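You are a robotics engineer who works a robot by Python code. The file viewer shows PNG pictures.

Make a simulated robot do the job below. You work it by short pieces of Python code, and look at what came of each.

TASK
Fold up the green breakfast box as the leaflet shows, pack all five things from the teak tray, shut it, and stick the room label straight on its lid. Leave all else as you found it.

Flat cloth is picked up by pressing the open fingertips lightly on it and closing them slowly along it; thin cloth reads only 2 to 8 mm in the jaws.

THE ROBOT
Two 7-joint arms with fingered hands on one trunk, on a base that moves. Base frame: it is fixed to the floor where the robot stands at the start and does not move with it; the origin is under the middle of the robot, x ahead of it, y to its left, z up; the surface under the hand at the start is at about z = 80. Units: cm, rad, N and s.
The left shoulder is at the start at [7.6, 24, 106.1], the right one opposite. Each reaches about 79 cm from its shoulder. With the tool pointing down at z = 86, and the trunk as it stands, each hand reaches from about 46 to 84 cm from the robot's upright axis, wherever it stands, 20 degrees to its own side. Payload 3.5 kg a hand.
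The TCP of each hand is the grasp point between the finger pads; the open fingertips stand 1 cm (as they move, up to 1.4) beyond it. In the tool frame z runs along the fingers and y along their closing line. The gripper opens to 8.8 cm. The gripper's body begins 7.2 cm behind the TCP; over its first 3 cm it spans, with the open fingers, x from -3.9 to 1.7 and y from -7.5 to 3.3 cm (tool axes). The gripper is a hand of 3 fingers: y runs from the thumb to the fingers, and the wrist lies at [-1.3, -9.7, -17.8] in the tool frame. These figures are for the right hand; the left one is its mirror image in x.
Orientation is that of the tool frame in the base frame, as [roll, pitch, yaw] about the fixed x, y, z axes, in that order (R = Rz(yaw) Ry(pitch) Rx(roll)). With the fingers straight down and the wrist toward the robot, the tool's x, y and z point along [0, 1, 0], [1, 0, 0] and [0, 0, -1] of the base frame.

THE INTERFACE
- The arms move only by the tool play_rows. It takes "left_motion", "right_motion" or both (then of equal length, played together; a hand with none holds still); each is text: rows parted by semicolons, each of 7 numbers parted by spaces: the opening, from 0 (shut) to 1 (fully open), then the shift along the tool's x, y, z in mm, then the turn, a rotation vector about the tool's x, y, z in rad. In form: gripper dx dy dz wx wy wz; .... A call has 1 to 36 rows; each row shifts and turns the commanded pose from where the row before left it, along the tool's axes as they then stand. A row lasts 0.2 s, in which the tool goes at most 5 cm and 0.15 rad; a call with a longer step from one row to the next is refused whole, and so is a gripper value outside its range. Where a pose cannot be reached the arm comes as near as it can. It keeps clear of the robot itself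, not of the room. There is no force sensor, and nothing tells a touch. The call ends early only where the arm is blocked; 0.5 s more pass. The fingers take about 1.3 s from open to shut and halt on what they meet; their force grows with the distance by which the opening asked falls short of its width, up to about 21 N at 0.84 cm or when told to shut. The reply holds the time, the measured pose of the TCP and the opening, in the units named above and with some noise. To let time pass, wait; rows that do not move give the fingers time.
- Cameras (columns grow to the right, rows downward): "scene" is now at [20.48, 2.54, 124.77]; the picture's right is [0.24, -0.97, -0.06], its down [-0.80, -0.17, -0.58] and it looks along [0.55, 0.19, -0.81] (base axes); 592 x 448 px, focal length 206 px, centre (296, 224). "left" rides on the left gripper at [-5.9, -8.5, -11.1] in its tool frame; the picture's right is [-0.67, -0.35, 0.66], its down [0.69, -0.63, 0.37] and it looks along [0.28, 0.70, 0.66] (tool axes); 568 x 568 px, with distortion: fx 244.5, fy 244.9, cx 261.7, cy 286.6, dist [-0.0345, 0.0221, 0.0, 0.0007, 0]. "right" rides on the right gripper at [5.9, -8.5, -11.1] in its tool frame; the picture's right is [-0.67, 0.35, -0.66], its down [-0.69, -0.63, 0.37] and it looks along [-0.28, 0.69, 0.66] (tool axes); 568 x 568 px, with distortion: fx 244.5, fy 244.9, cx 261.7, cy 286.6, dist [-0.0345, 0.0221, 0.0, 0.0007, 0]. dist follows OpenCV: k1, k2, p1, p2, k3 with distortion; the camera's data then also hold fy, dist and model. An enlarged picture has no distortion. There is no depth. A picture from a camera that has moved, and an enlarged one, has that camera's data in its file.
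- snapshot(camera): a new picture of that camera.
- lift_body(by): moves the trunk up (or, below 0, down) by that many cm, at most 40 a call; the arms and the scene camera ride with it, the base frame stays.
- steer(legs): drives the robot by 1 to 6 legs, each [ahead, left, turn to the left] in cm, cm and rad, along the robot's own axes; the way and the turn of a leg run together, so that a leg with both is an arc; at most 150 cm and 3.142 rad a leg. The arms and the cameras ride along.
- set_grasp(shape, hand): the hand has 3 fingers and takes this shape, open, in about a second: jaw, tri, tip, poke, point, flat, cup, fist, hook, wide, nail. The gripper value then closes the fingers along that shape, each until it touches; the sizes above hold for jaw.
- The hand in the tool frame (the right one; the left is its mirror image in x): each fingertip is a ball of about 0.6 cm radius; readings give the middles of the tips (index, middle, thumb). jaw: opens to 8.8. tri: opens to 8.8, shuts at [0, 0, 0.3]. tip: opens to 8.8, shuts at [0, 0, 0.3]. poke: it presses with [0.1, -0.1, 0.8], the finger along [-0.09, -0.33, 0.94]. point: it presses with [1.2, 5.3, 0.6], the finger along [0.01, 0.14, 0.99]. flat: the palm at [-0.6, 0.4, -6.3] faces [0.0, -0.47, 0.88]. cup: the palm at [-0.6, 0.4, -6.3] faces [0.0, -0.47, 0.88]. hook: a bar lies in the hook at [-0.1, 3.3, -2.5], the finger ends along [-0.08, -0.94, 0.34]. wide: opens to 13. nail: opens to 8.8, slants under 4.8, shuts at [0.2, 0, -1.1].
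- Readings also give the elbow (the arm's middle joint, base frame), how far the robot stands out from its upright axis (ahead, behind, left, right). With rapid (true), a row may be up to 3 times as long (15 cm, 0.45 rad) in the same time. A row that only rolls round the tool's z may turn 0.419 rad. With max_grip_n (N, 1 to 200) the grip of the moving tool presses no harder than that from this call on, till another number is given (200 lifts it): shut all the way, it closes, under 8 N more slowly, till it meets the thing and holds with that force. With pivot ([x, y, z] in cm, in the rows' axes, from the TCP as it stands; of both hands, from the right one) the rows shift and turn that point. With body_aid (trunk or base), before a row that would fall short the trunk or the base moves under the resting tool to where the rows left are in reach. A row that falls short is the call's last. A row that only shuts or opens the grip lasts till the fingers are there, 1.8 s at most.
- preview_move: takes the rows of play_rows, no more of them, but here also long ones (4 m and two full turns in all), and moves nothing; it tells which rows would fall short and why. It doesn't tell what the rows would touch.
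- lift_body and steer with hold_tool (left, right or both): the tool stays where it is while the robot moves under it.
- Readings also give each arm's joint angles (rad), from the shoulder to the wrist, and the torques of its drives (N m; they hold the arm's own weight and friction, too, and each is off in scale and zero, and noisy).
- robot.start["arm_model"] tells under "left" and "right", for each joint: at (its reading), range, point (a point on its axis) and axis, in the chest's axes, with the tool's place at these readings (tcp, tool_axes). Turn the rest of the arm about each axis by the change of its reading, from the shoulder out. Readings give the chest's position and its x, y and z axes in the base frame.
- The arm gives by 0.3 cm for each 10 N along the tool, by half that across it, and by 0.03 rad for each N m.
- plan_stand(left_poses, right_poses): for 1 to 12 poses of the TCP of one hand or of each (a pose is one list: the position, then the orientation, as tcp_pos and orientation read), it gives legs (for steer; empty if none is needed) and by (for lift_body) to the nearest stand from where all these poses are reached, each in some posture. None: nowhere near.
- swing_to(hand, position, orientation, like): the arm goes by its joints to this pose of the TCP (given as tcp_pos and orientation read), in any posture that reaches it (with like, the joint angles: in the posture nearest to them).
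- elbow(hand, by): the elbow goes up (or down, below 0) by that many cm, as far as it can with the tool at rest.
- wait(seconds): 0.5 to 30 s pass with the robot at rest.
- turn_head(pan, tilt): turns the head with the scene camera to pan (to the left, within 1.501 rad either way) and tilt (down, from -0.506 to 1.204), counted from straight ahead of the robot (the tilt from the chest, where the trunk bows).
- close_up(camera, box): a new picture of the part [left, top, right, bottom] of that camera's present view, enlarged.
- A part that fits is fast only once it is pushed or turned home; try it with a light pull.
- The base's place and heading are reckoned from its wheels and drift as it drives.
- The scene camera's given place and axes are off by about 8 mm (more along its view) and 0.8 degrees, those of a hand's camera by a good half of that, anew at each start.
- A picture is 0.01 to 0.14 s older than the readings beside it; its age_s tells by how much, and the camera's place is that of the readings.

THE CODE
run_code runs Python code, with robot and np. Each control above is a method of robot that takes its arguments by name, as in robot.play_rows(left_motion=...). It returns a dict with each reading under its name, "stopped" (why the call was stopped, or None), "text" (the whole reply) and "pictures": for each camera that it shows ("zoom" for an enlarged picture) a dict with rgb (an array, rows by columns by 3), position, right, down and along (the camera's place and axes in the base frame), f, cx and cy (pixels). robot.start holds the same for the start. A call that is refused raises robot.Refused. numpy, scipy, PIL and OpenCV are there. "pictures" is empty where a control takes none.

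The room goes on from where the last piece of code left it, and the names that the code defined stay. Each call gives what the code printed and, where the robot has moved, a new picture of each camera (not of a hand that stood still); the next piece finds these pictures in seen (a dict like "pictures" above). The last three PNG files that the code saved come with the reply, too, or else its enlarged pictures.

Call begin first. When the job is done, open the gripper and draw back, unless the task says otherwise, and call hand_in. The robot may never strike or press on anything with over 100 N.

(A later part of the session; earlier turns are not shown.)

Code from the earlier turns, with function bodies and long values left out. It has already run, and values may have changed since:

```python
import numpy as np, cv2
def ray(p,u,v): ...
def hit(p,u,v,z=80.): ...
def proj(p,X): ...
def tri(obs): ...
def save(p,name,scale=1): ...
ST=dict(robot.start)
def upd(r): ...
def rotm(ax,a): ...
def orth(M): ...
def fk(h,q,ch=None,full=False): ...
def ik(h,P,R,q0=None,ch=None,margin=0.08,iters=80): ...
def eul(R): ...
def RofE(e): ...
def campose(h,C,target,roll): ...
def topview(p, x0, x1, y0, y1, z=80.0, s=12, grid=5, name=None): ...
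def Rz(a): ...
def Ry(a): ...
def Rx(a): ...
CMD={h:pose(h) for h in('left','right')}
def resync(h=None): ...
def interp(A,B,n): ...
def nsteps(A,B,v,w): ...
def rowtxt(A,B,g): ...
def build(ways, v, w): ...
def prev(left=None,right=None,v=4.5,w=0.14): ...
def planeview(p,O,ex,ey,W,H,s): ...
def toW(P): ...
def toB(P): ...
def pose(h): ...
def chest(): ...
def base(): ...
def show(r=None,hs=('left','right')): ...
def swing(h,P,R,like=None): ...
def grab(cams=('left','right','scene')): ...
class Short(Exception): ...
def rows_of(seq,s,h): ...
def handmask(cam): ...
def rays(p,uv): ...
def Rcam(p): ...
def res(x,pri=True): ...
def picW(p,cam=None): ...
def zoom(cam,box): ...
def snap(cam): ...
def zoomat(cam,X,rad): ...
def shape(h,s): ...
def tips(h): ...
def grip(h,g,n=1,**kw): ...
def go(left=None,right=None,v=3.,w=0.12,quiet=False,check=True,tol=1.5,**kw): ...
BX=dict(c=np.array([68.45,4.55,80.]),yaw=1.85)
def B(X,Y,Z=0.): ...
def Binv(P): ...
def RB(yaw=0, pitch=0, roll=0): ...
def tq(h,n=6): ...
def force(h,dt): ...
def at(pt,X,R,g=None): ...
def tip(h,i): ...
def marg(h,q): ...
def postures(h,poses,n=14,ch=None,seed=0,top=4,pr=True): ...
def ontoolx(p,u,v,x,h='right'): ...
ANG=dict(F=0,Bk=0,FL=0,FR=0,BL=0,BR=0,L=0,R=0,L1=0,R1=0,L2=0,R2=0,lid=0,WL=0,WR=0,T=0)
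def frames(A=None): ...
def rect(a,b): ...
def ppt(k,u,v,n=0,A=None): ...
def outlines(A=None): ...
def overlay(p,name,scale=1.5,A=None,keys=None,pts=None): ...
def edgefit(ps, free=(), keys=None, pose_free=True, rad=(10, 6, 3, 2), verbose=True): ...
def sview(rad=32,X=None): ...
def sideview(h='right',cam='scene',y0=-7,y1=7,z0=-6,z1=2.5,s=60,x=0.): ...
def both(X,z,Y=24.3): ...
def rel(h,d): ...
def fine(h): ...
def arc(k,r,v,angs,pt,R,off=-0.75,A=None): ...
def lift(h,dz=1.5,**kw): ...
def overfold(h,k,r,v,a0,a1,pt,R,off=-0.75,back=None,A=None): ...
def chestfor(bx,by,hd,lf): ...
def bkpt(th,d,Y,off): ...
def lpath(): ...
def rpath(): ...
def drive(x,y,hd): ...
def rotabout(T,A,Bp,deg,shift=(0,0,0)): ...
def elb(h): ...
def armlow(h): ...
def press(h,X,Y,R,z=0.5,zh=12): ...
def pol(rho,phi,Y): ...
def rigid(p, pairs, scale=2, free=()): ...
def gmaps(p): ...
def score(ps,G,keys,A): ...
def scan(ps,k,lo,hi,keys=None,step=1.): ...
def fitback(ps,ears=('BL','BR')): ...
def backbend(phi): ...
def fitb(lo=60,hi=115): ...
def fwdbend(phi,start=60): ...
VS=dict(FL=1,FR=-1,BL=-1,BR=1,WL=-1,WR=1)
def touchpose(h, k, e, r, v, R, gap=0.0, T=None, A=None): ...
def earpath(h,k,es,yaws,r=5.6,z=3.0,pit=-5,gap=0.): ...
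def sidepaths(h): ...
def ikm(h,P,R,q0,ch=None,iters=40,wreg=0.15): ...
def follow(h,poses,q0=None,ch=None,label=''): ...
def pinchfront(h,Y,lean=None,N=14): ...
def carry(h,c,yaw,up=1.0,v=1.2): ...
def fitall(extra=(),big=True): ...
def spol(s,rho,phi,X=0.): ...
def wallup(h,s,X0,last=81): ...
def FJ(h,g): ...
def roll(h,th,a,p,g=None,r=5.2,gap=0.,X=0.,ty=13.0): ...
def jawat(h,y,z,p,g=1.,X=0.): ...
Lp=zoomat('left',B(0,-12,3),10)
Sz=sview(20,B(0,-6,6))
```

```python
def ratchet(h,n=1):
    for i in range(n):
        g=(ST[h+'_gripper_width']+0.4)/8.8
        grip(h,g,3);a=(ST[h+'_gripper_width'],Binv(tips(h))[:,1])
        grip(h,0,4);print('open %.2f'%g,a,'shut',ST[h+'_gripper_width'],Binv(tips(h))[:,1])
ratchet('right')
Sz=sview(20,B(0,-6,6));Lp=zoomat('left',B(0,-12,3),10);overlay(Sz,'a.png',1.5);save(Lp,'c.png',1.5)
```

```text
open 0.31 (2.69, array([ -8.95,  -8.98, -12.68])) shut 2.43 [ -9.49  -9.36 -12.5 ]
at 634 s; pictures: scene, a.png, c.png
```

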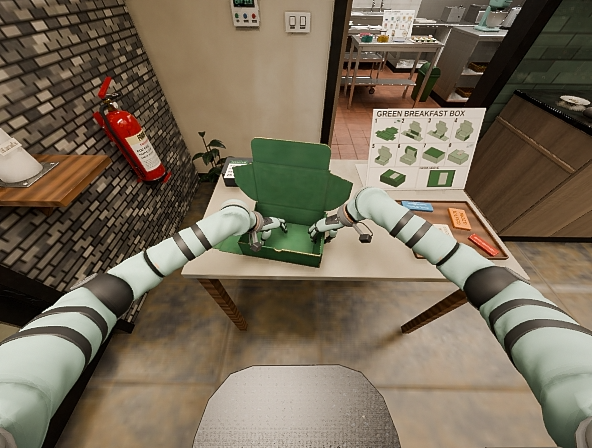

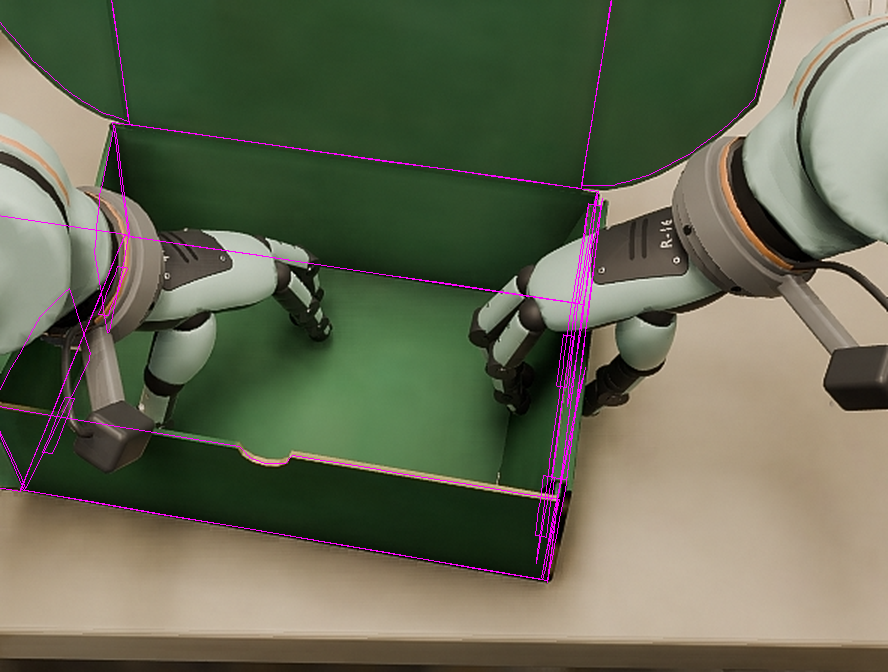

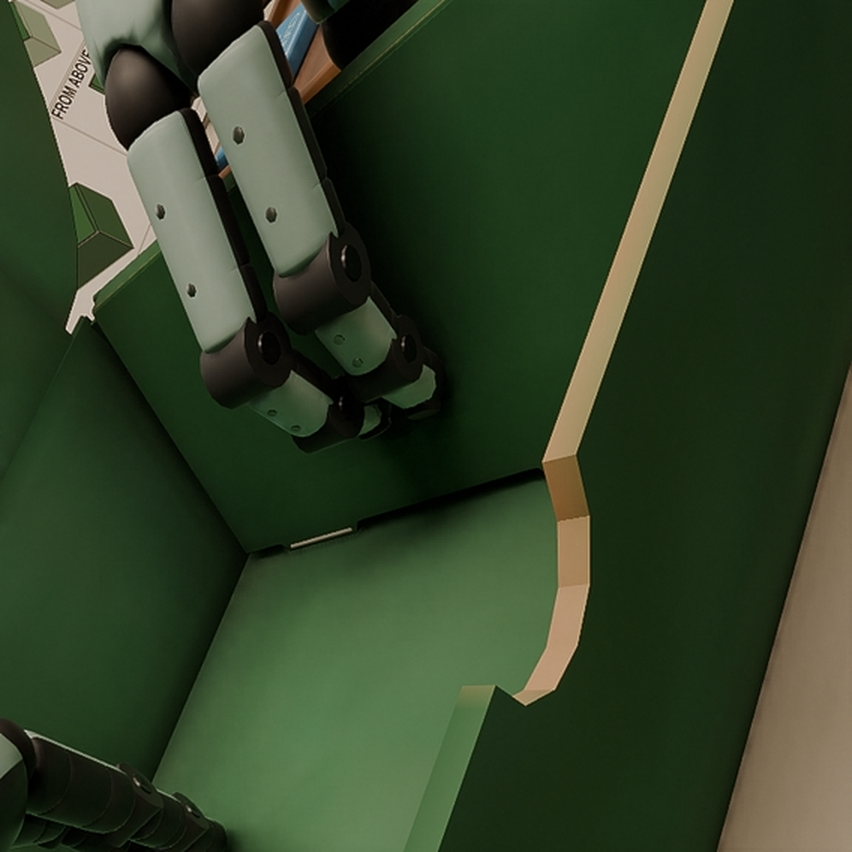

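```python
grip('right',0.46,3);print(ST['right_gripper_width'],Binv(tips('right'))[:,1],ST['right_fingertips'])
P,R=CMD['right'];go(right=[(P+[0,0,-0.7],R)],v=0.4);print(Binv(tips('right')))
grip('right',0,4);print(ST['right_gripper_width'],Binv(tips('right'))[:,1])
upd(robot.wait(seconds=1));print(ST['right_gripper_width'],Binv(tips('right'))[:,1])
Sz=sview(20,B(0,-6,6));Lp=zoomat('left',B(0,-12,3),10);overlay(Sz,'a.png',1.5);save(Lp,'c.png',1.5)
```

```text
4.48 [ -9.19  -9.14 -14.72] [[0.52, 2.83, 0.34], [-0.96, 2.88, 0.29], [-0.06, -2.7, 0.21]]
right at [59.25  2.3  83.14] err [0.15 0.21 0.11] rot [0.1 0.2 0.1] w 4.26 q [ 0.87  0.63 -0.74  1.47  1.73 -1.33 -0.33]
[[ -0.6   -9.13   2.81]
 [  0.86  -9.04   2.77]
 [ -0.02 -14.57   2.93]]
2.13 [ -9.68  -9.69 -12.44]
2.16 [ -9.8   -9.71 -12.46]
at 646 s; pictures: scene, right, a.png, c.png
```

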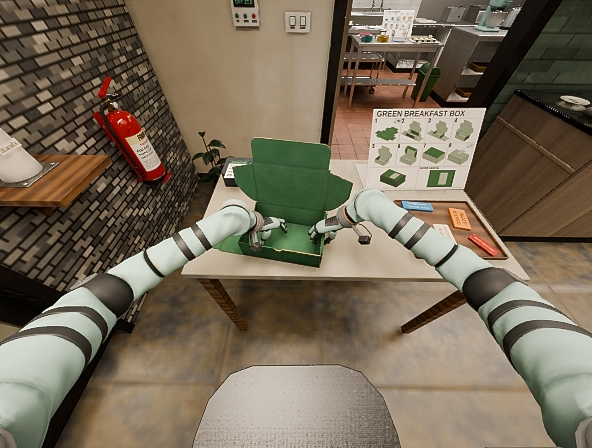

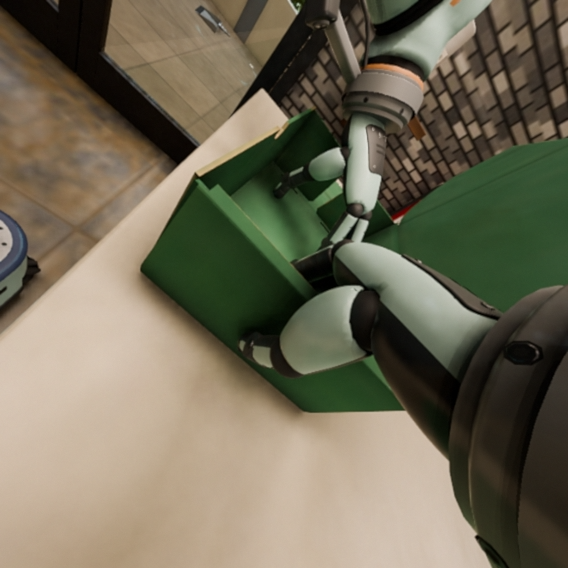

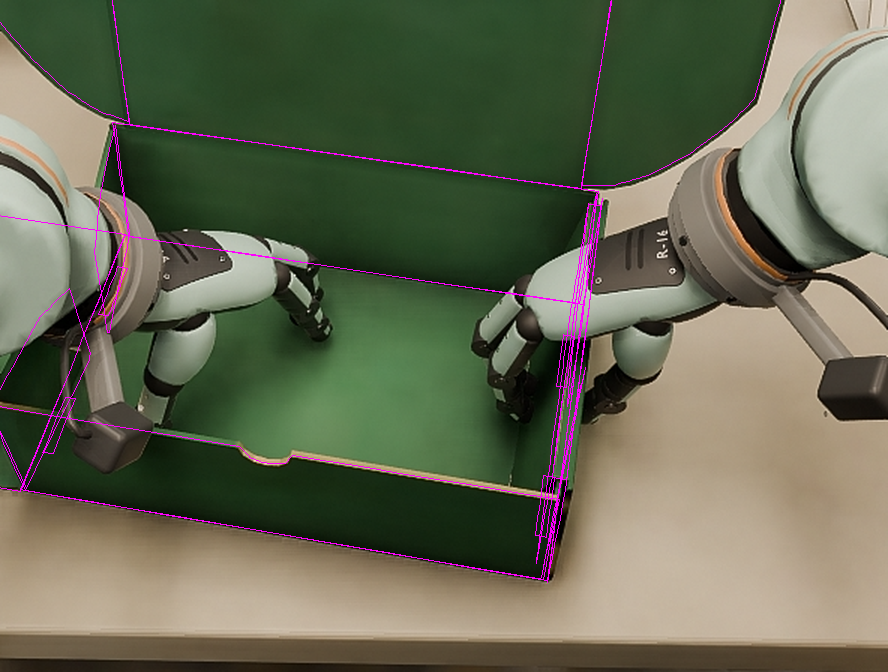

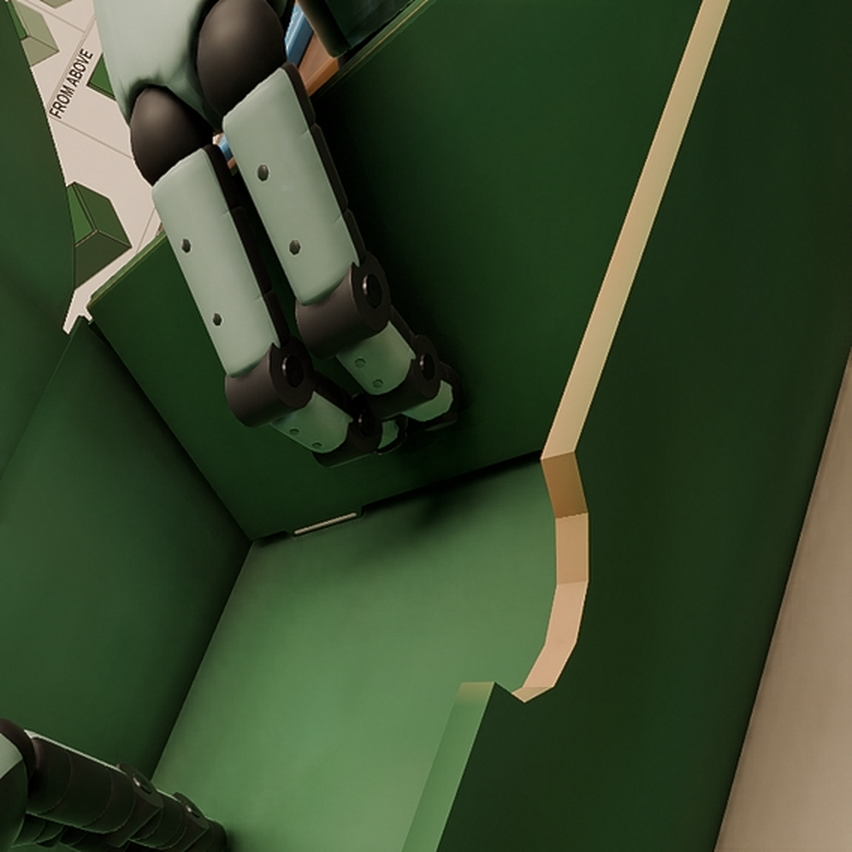

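```python
grip('right',0.40,3);print(ST['right_gripper_width'],Binv(tips('right'))[:,1])
go(right=rel('right',[0,-0.6,0]),v=0.3);print(Binv(tips('right')))
save(zoomat('left',B(0,-12,3),10),'b.png',1.2)
grip('right',0,4);print(ST['right_gripper_width'],Binv(tips('right'))[:,1])
Sz=sview(20,B(0,-6,6));Lp=zoomat('left',B(0,-12,3),10);overlay(Sz,'a.png',1.5);save(Lp,'c.png',1.2)
```

```text
3.6 [ -9.57  -9.51 -14.38]
right at [59.06  1.82 83.09] err [0.04 0.32 0.06] rot [0.2 0.2 0.2] w 3.73 q [ 0.86  0.64 -0.74  1.47  1.74 -1.33 -0.34]
[[ -0.71  -9.82   2.71]
 [  0.66  -9.75   2.71]
 [ -0.15 -14.84   2.74]]
1.88 [-10.39 -10.36 -12.58]
at 655 s; pictures: scene, right, b.png, a.png, c.png
```

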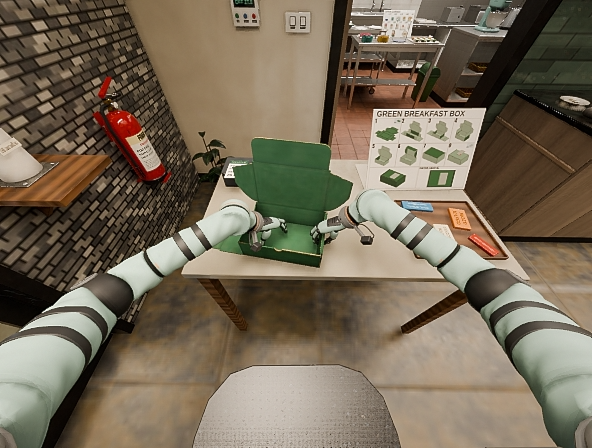

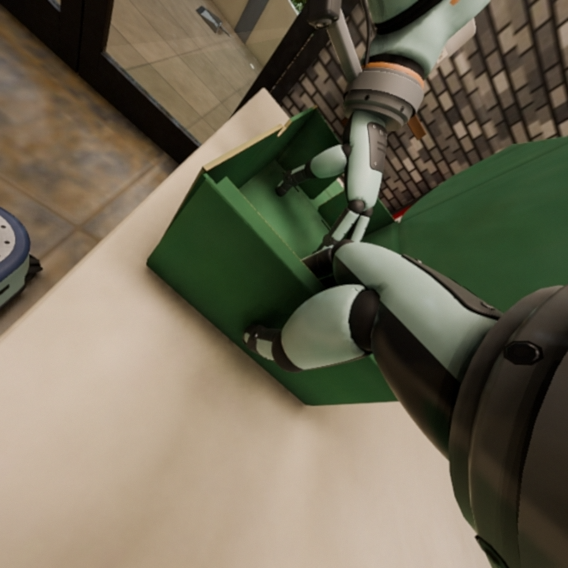

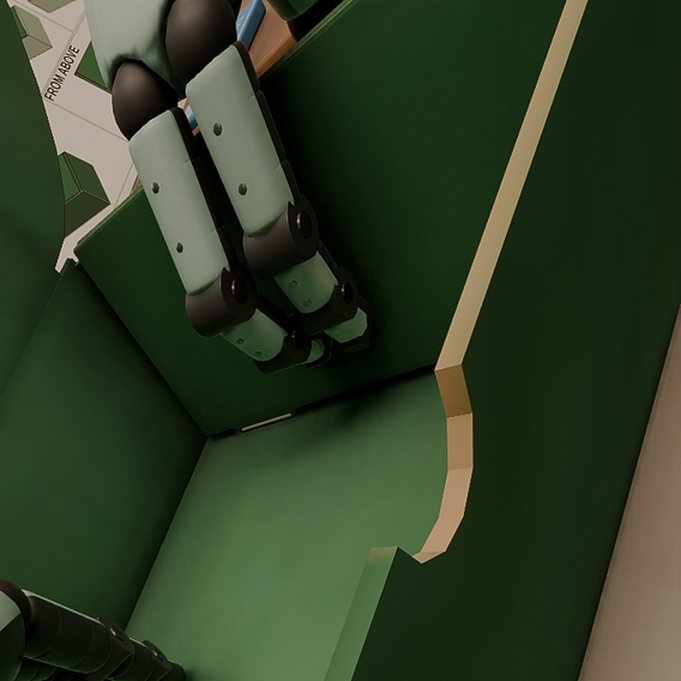

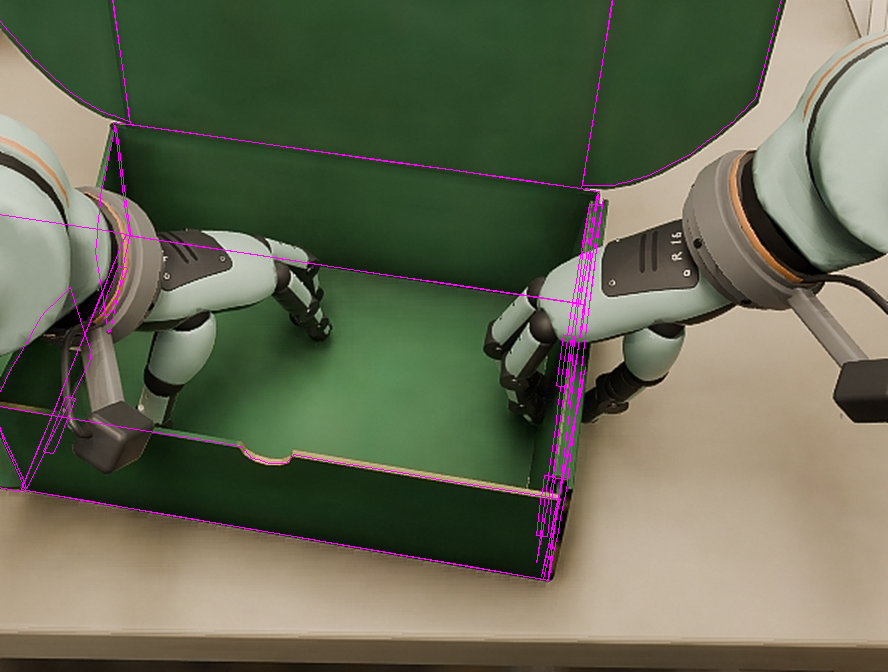

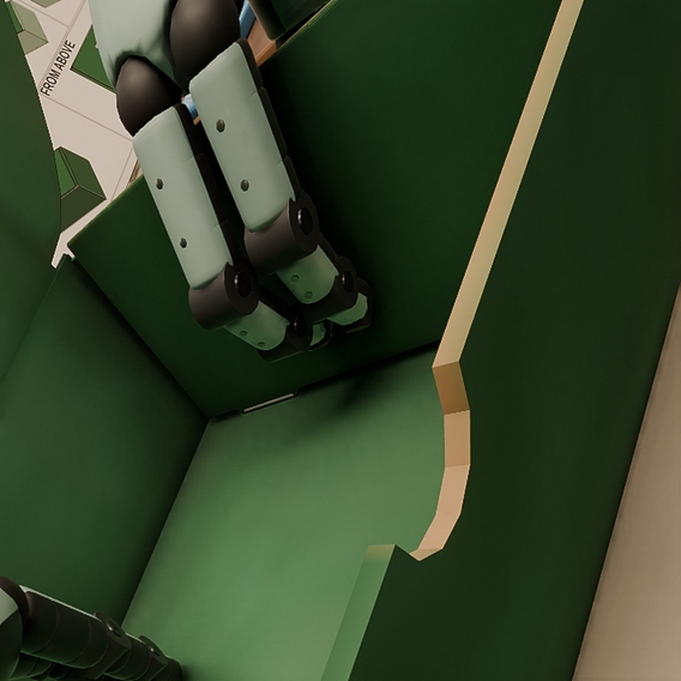

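```python
grip('right',0.32,3);print(ST['right_gripper_width'],Binv(tips('right'))[:,1])
go(right=rel('right',[0,-0.25,0]),v=0.3);print(Binv(tips('right')))
grip('right',0,4);print(ST['right_gripper_width'],Binv(tips('right'))[:,1])
Sz=sview(14,B(0,-10,4));Lp=zoomat('left',B(3,-11.5,0.5),4);save(Sz,'a.png',1.5);save(Lp,'c.png',1.5)
```

```text
2.88 [-10.61 -10.61 -14.73]
right at [58.98  1.59 83.11] err [-0.    0.34  0.08] rot [0.1 0.1 0.1] w 2.85 q [ 0.86  0.65 -0.74  1.48  1.74 -1.33 -0.34]
[[ -0.71 -10.6    2.77]
 [  0.68 -10.49   2.77]
 [ -0.2  -14.72   2.94]]
1.41 [-10.72 -10.72 -12.46]
at 663 s; pictures: scene, right, a.png, c.png
```

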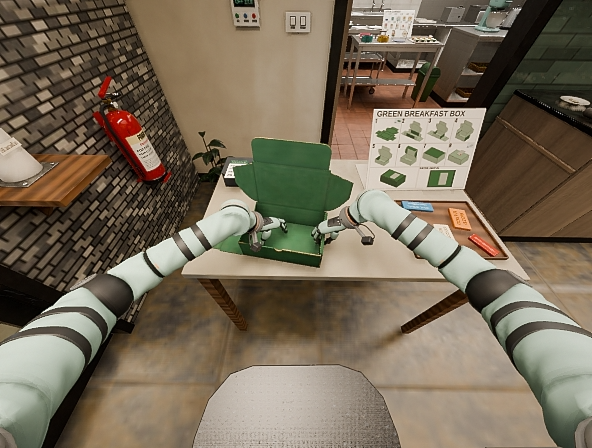

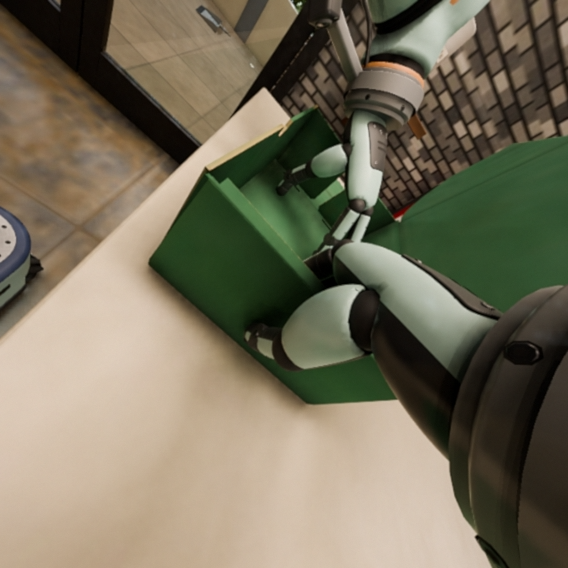

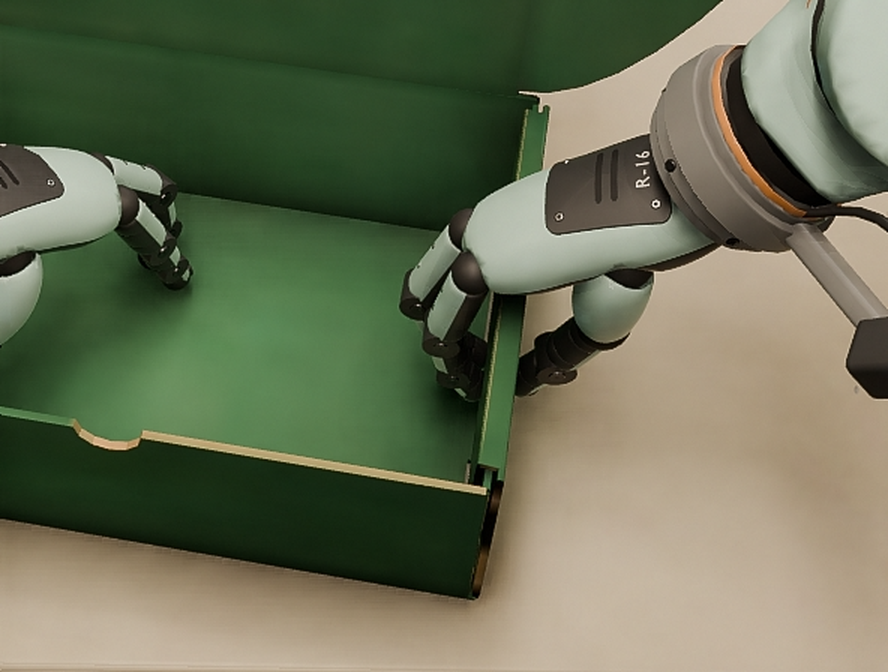

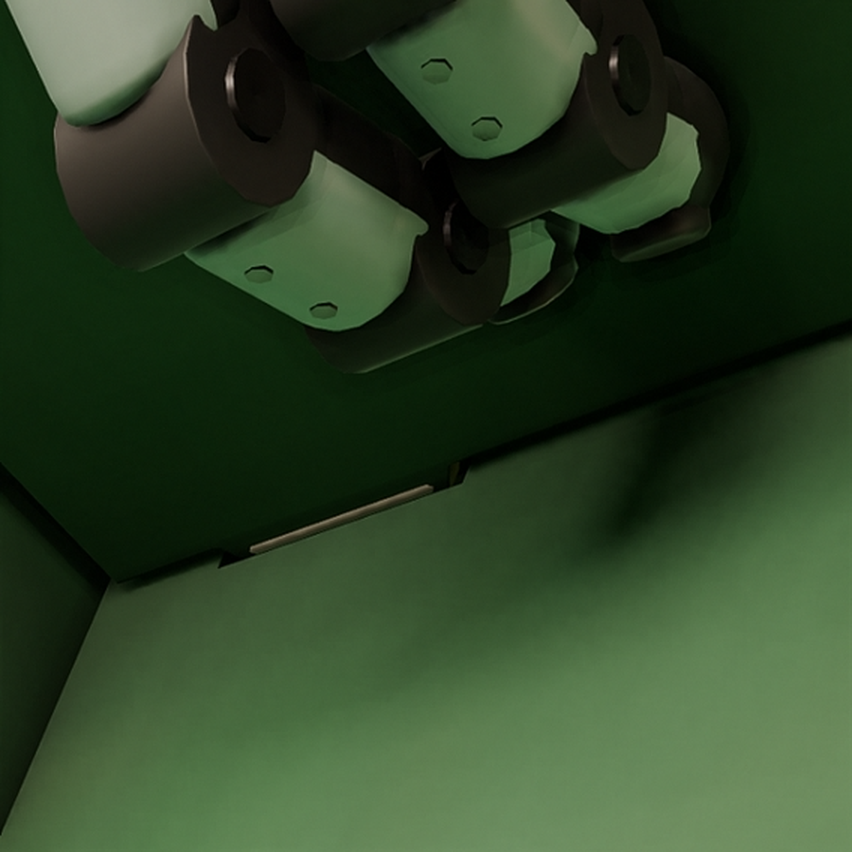

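```python
grip('right',0.6,3);go(right=rel('right',[0,0.8,0]),v=0.5,quiet=True);grip('right',1,3);lift('right',9,v=1.5)
go(right=[(B(-2,-22,18),RB(70,0))],quiet=True)
upd(robot.wait(seconds=2))
Sz=sview(14,B(0,-10,4));Lp=zoomat('left',B(1,-11.5,3),8);save(Sz,'a.png',1.5);save(Lp,'c.png',1.5)
```

```text
at 676 s; pictures: scene, right, a.png, c.png
```

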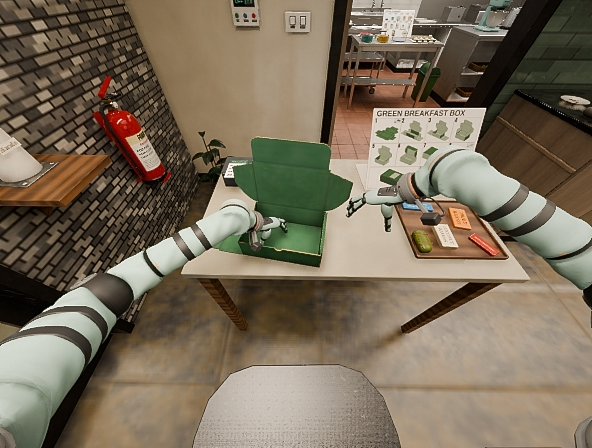

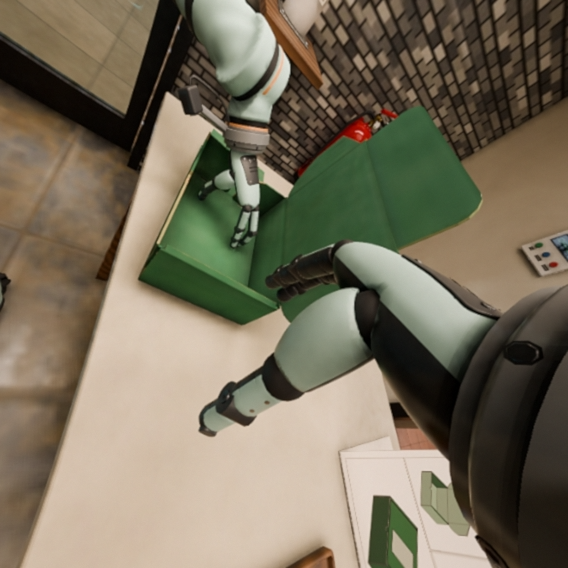

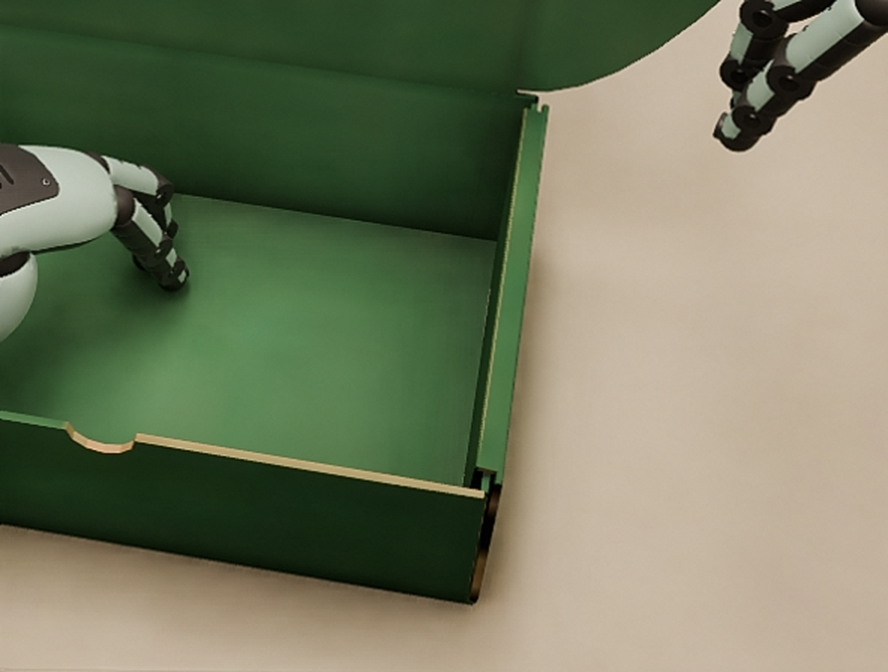

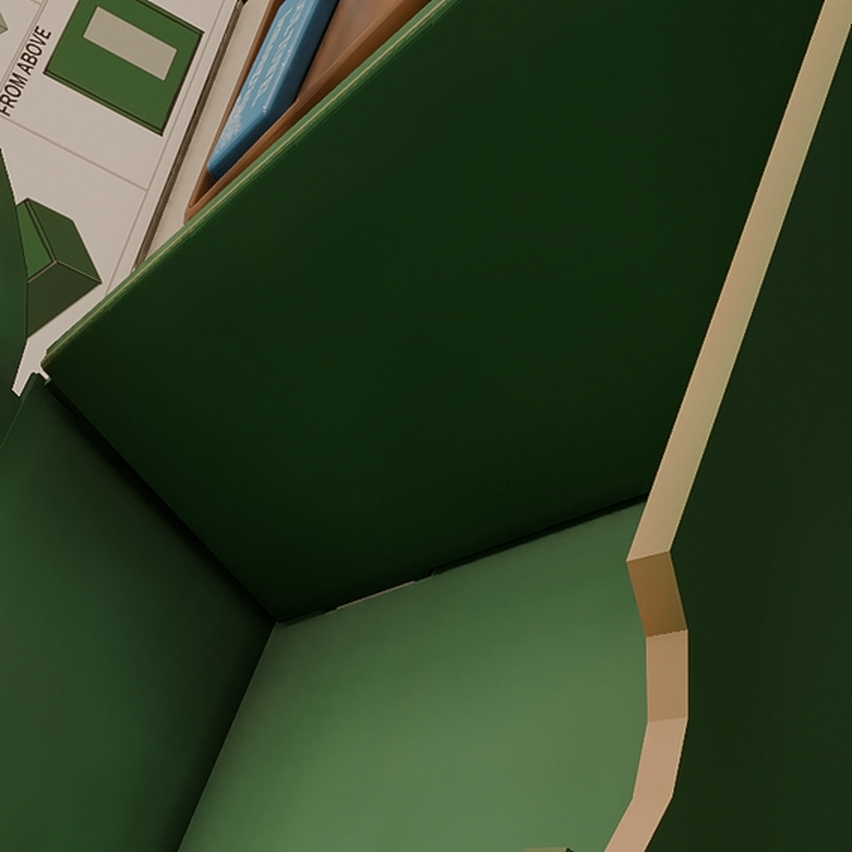

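```python
ANG.update(R=89,R1=90,R2=90,FR=90,BR=90,FL=96,BL=100)
lift('left',12,v=2);go(left=[(B(-2,18,17),RB(-55,0))],quiet=True)
Sz=fitall(('FL','BL'),big=False)
press('right',-0.3,-2.5,RB(45,2),zh=14);print(Binv(tips('right')))
def pullear(k,to=85):
    R=RB(-60,0);J=np.array([[-0.5,4.9,0.25],[0.9,5.05,0.3]])
    def P(e,z,gap=0):
        X=ppt(k,5.0,VS[k]*z,0,{k:e});N=ppt(k,5.0,VS[k]*z,1,{k:e})-X;W=J@R.T;c=W.mean(0);d=((W-c)@N).min()
        return (X+N*(0.6+gap-d)-c,R)
    go(left=[P(ANG[k],11,1.2)],quiet=True);fine('left')
    go(left=[P(ANG[k],5,1.2),P(ANG[k],5),P(to,5),P(to,5,1.5),P(to,11,1.5)],v=1.0,quiet=True)
pullear('BL');pullear('FL')
go(left=[(B(-2,24,17),RB(-55,0))],quiet=True)
Sz=fitall(('FL','BL'),big=False);overlay(Sz,'a.png',2)
```

```text
fit c [61.01 14.   80.  ] yaw -8.19 {} n [402] med 0.45
F 86.0 score 17.6 / med 11.7; Bk 86.0 score 42.7 / med 28.2; FL 94.0 score 5.8 / med 3.8; BL 96.0 score 6.6 / med 4.1; fit c [61.09 14.03 80.  ] yaw -7.99 {'F': np.float64(85.6), 'Bk': np.float64(85.8), 'lid': np.float64(0.8), 'WL': np.float64(-3.8), 'FL': np.float64(94.5), 'BL': np.float64(98.9)} n [716, 490, 549] med 0.66
right at [60.47 11.7  81.07] err [0.02 0.1  0.57] rot [ 0.1 -0.   0.3] w 8.54 q [ 0.94  0.45 -0.99  1.52  0.9  -1.19  0.91]
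[[ 2.75  1.42  1.03]
 [ 3.94  0.6   0.95]
 [-3.87 -6.06  0.87]]
fit c [61.07 14.05 80.  ] yaw -8.05 {} n [309] med 0.45
F 86.0 score 14.8 / med 10.2; Bk 86.0 score 28.2 / med 18.3; FL 94.0 score 4.8 / med 3.4; BL 89.0 score 6.0 / med 4.1; fit c [61.17 14.18 80.  ] yaw -8.19 {'F': np.float64(85.4), 'Bk': np.float64(85.6), 'lid': np.float64(1.2), 'WL': np.float64(-3.3), 'FL': np.float64(95.7), 'BL': np.float64(90.4)} n [498, 502, 172] med 0.66
at 702 s; pictures: scene, right, left, a.png
```

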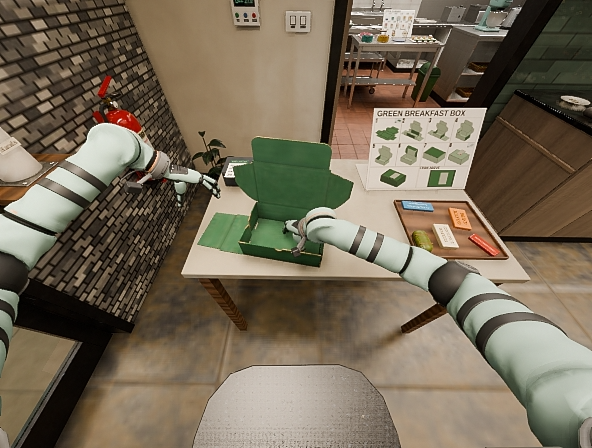

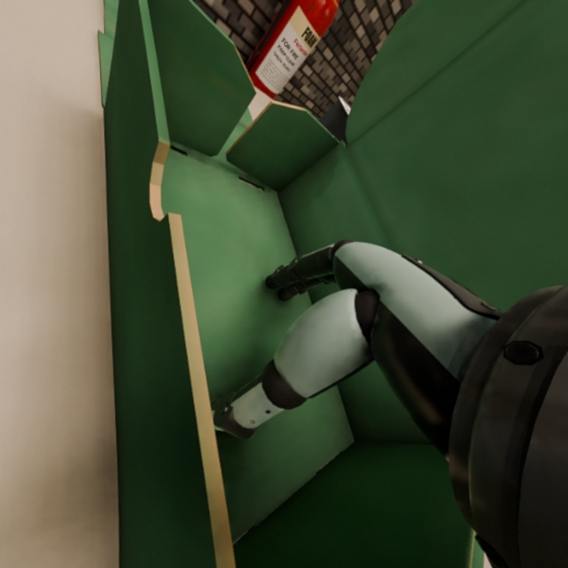

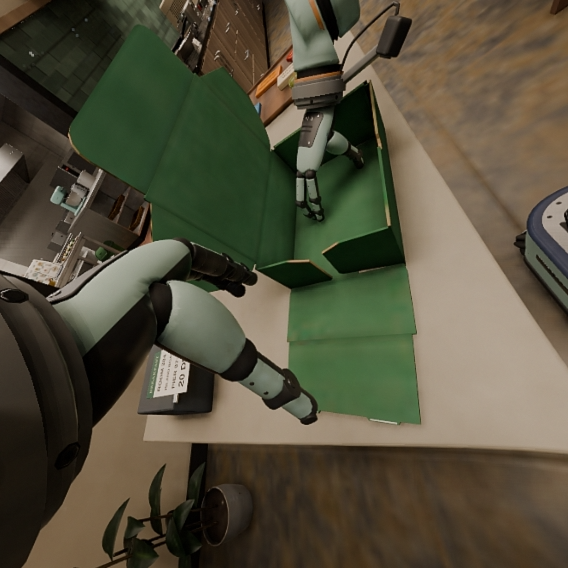

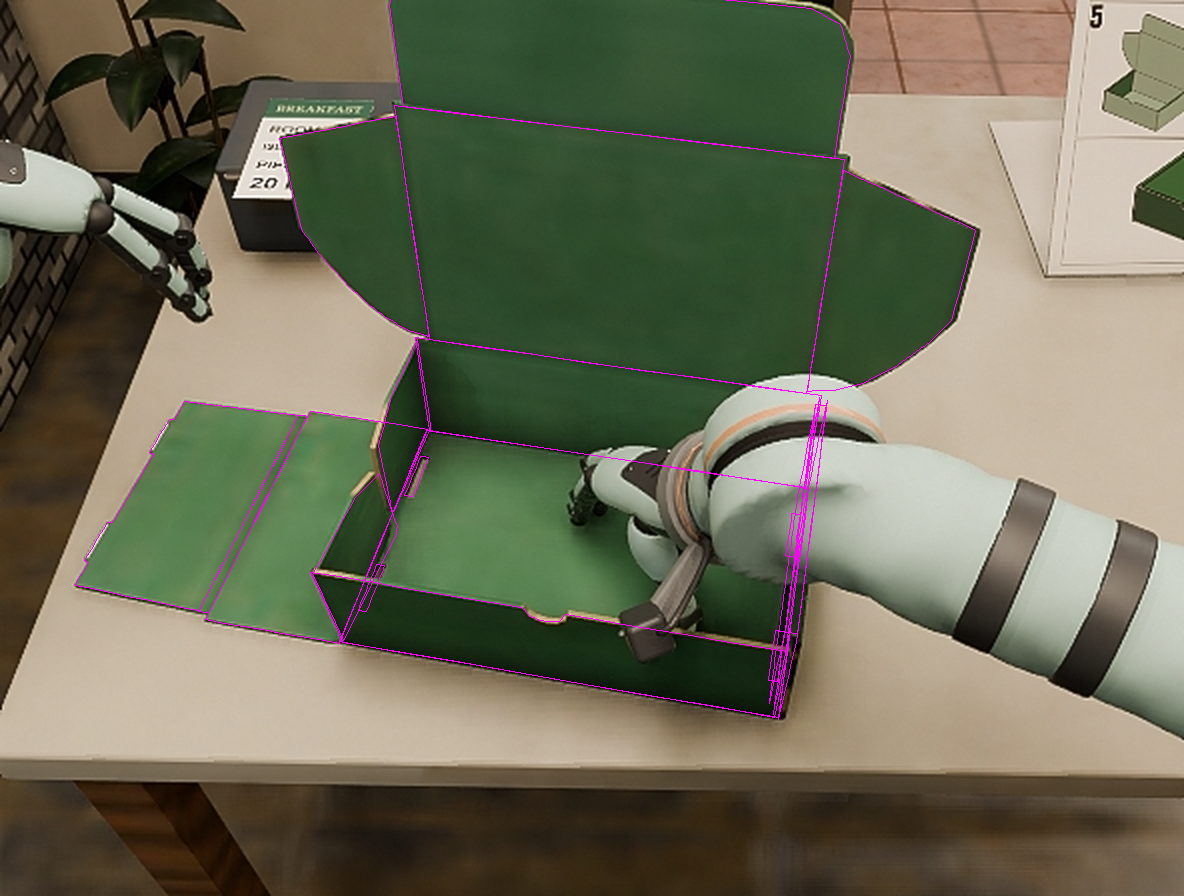

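```python
import inspect
print(BX,ANG)
show()
```

```text
{'c': array([61.17, 14.18, 80.  ]), 'yaw': np.float64(-8.188015226724081)} {'F': np.float64(85.38908496289994), 'Bk': np.float64(85.57767042717578), 'FL': np.float64(95.73401399122274), 'FR': 90, 'BL': np.float64(90.39475206476635), 'BR': 90, 'L': 0, 'R': 89, 'L1': 0, 'R1': 90, 'L2': 0, 'R2': 90, 'lid': np.float64(1.235807565785618), 'WL': np.float64(-3.32403489100282), 'WR': 0, 'T': 0}
left [62.22 37.95 96.9 ] z [-0. -0. -1.] y [ 0.45 -0.89  0.  ] w 8.4 q [ 0.98  1.02 -0.57  1.4   2.13 -1.55 -0.29] elb [ 31.44  55.09 109.66]
right [60.38 11.61 81.15] z [ 0.03  0.02 -1.  ] y [0.79 0.61 0.03] w 7.59 q [ 0.94  0.46 -0.99  1.53  0.9  -1.19  0.91] elb [ 38.73 -20.77  99.38]
clock 701.7 base [7.66, 8.4, 0.056] chest [  8.18   8.58 117.01] [0.12 0.01 0.99]
at 702 s; pictures: none, as the robot has not moved
```

```python
Sz=sview(32,B(2,0,8));overlay(Sz,'a.png',1.5)
```

```text
at 705 s; pictures: a.png
```

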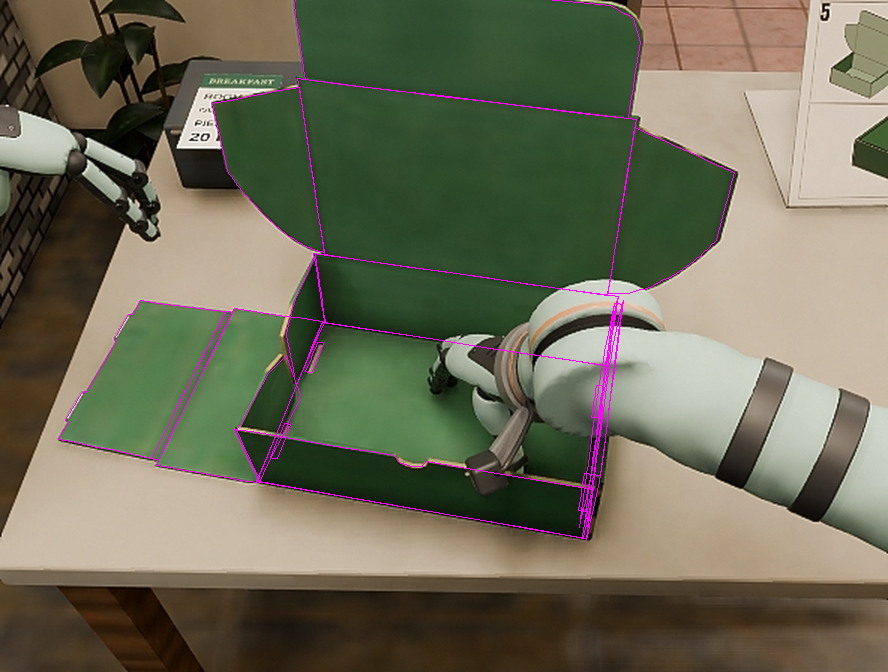

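```python
pullear('FL',to=78)
go(left=[(B(-2,24,17),RB(-55))],quiet=True)
ps=[sview(28,B(0,4,4)),snap('left'),snap('right')]
scan(ps,'FL',70,115);scan(ps,'BL',70,115)
overlay(ps[0],'a.png',1.5);overlay(ps[1],'b.png',1.5)
```

```text
FL 86.0 score 5.0 / med 3.6; BL 90.0 score 6.3 / med 4.3;
at 715 s; pictures: scene, left, a.png, b.png
```

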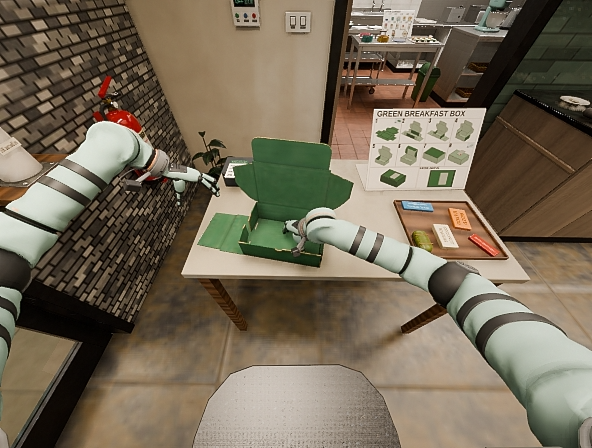

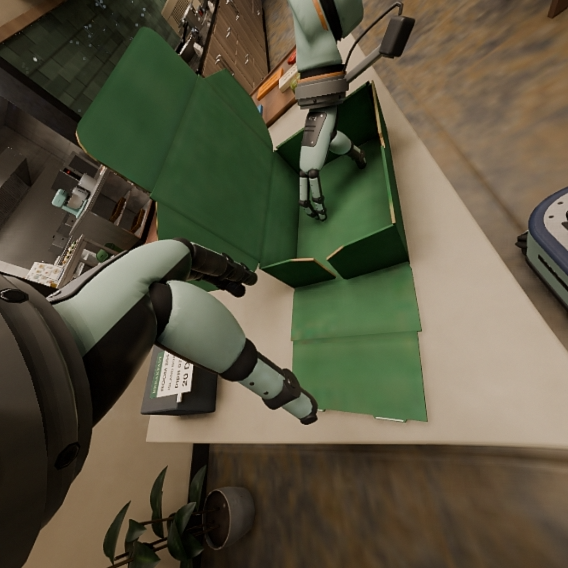

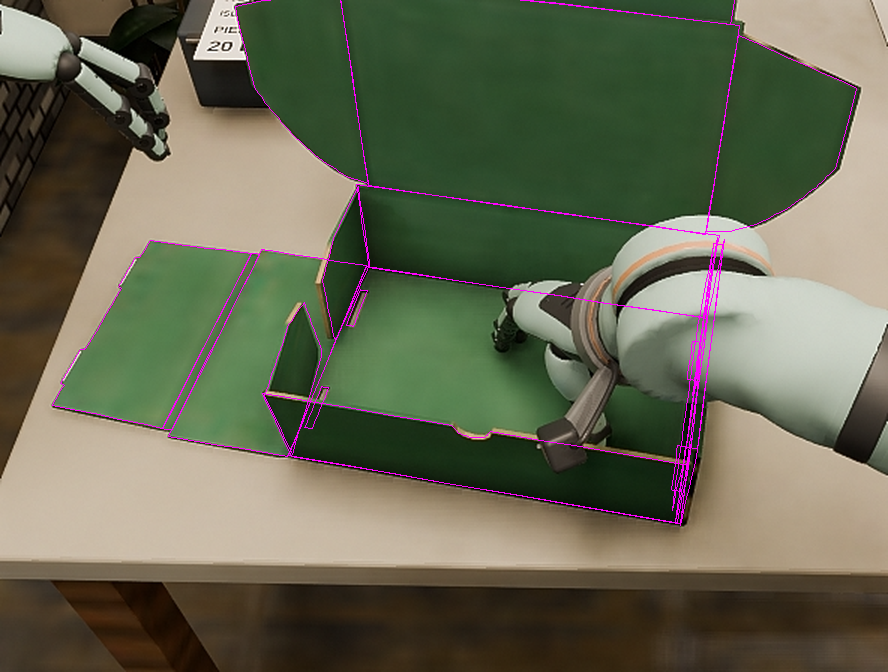

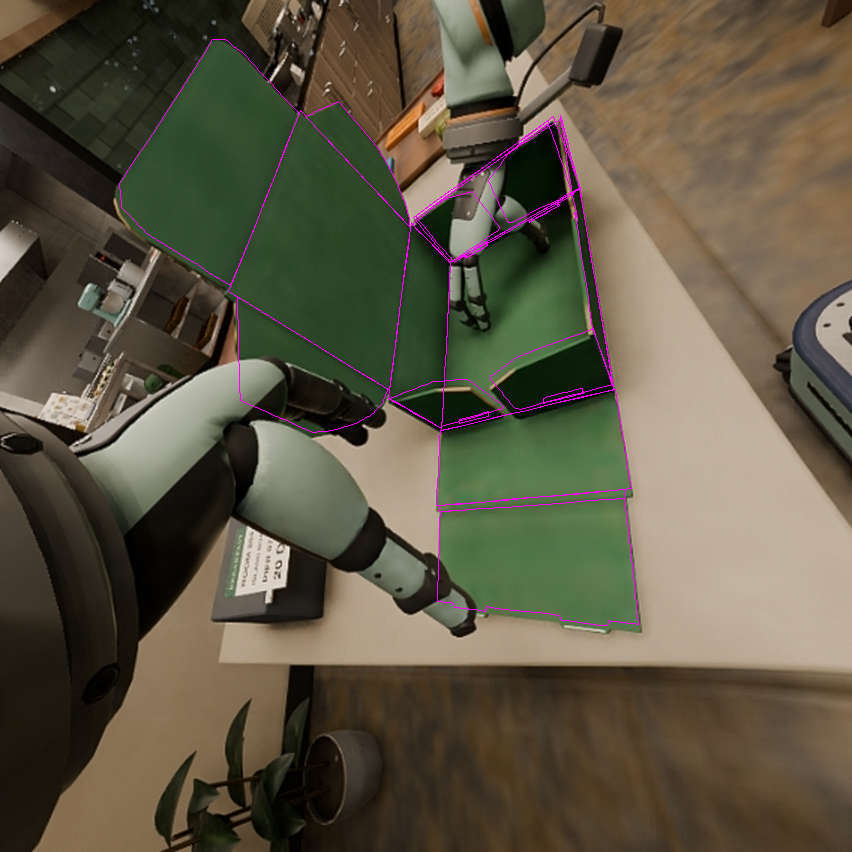

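```python
lift('right',2);go(right=[(B(-0.3,-2.5,13),RB(45,2))],quiet=True)
shape('left','flat')
go(left=[(B(-8,28,20),RB(-60,10))],quiet=True)
go(right=[(B(-8,2,14),RB(10,0))])
Sz=sview(32,B(2,0,8));edgefit([Sz],keys=['floor','L','L1','L2','F','Bk','lid','WL','WR','T'],rad=(6,3,2));overlay(Sz,'a.png',1.5)
pinchfront('right',6,lean=-3)
```

```text
left flat [[-0.93, 7.76, -1.59], [0.9, 8.47, -1.26], [-4.07, 4.34, -3.68]] 0.01
right at [53.69 17.45 94.05] err [0.16 0.15 0.05] rot [-0.   0.1  0.4] w 7.96 q [ 1.18  0.22 -0.98  1.75  1.27 -2.32  2.21]
fit c [61.09 14.1  80.  ] yaw -8.04 {} n [311] med 0.47
pinch [[-8.31  6.93  5.34]
 [-8.15  5.33  5.35]
 [-9.29  6.22  5.42]]
at 733 s; pictures: scene, right, left, a.png
```

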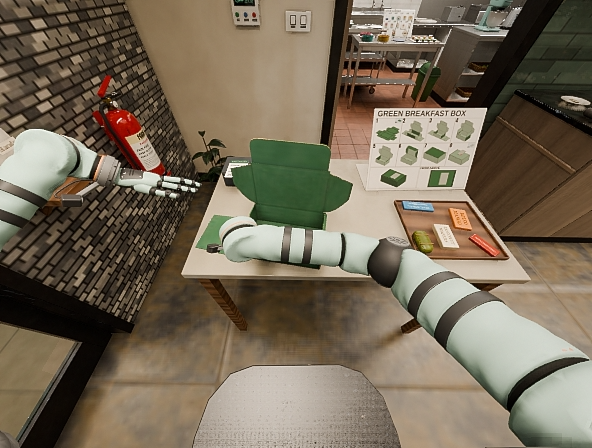

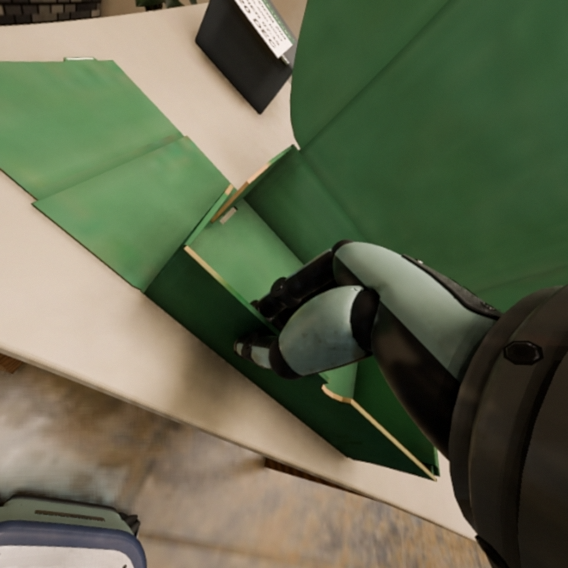

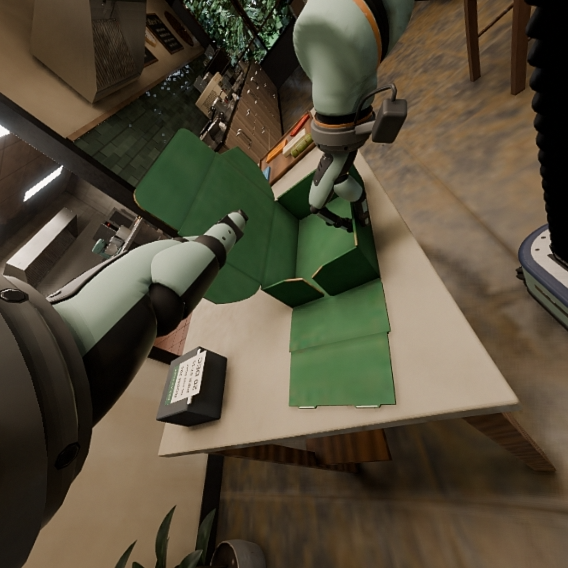

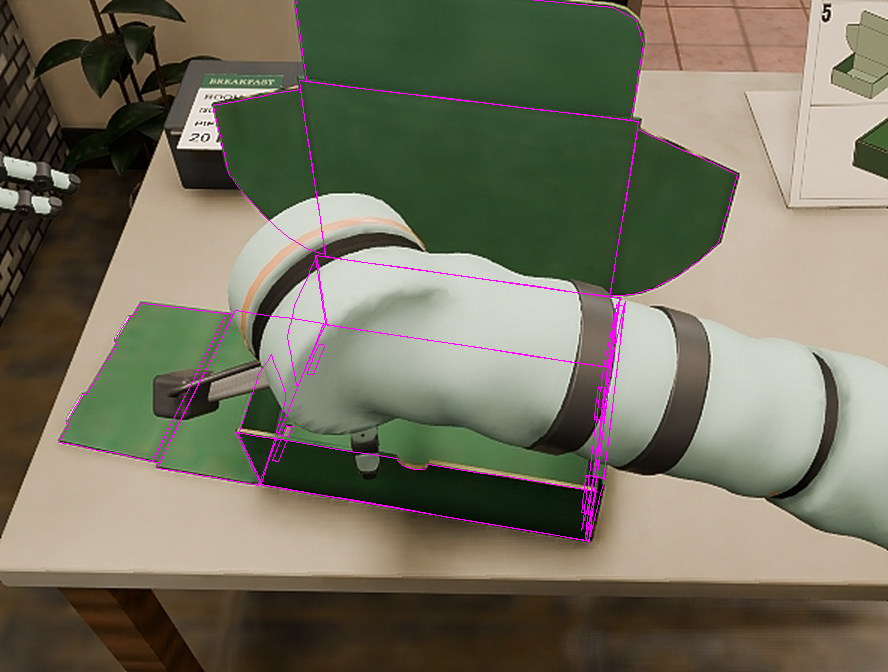

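```python
carry('right',(61.5,9.0),14.5)
ps=[sview(32,B(2,0,8)),snap('left')]
edgefit(ps,keys=['floor','L','L1','L2','Bk','lid','WL','WR','T'],rad=(14,10,6,3,2));overlay(ps[0],'a.png',1.5);overlay(ps[1],'b.png',1.5)
print(Binv(tips('right')))
```

```text
right at [51.71 12.71 85.67] err [-0.08  0.02  0.15] rot [ 0.3 -0.1 -0.4] w 0.0 q [ 1.09  0.46 -1.19  1.88  1.07 -1.84  1.92]
fit c [60.43  8.94 80.  ] yaw 13.63 {} n [285, 278] med 0.73
[[-7.35  6.18  5.29]
 [-7.23  4.93  5.41]
 [-8.41  5.76  5.53]]
at 736 s; pictures: scene, right, a.png, b.png
```

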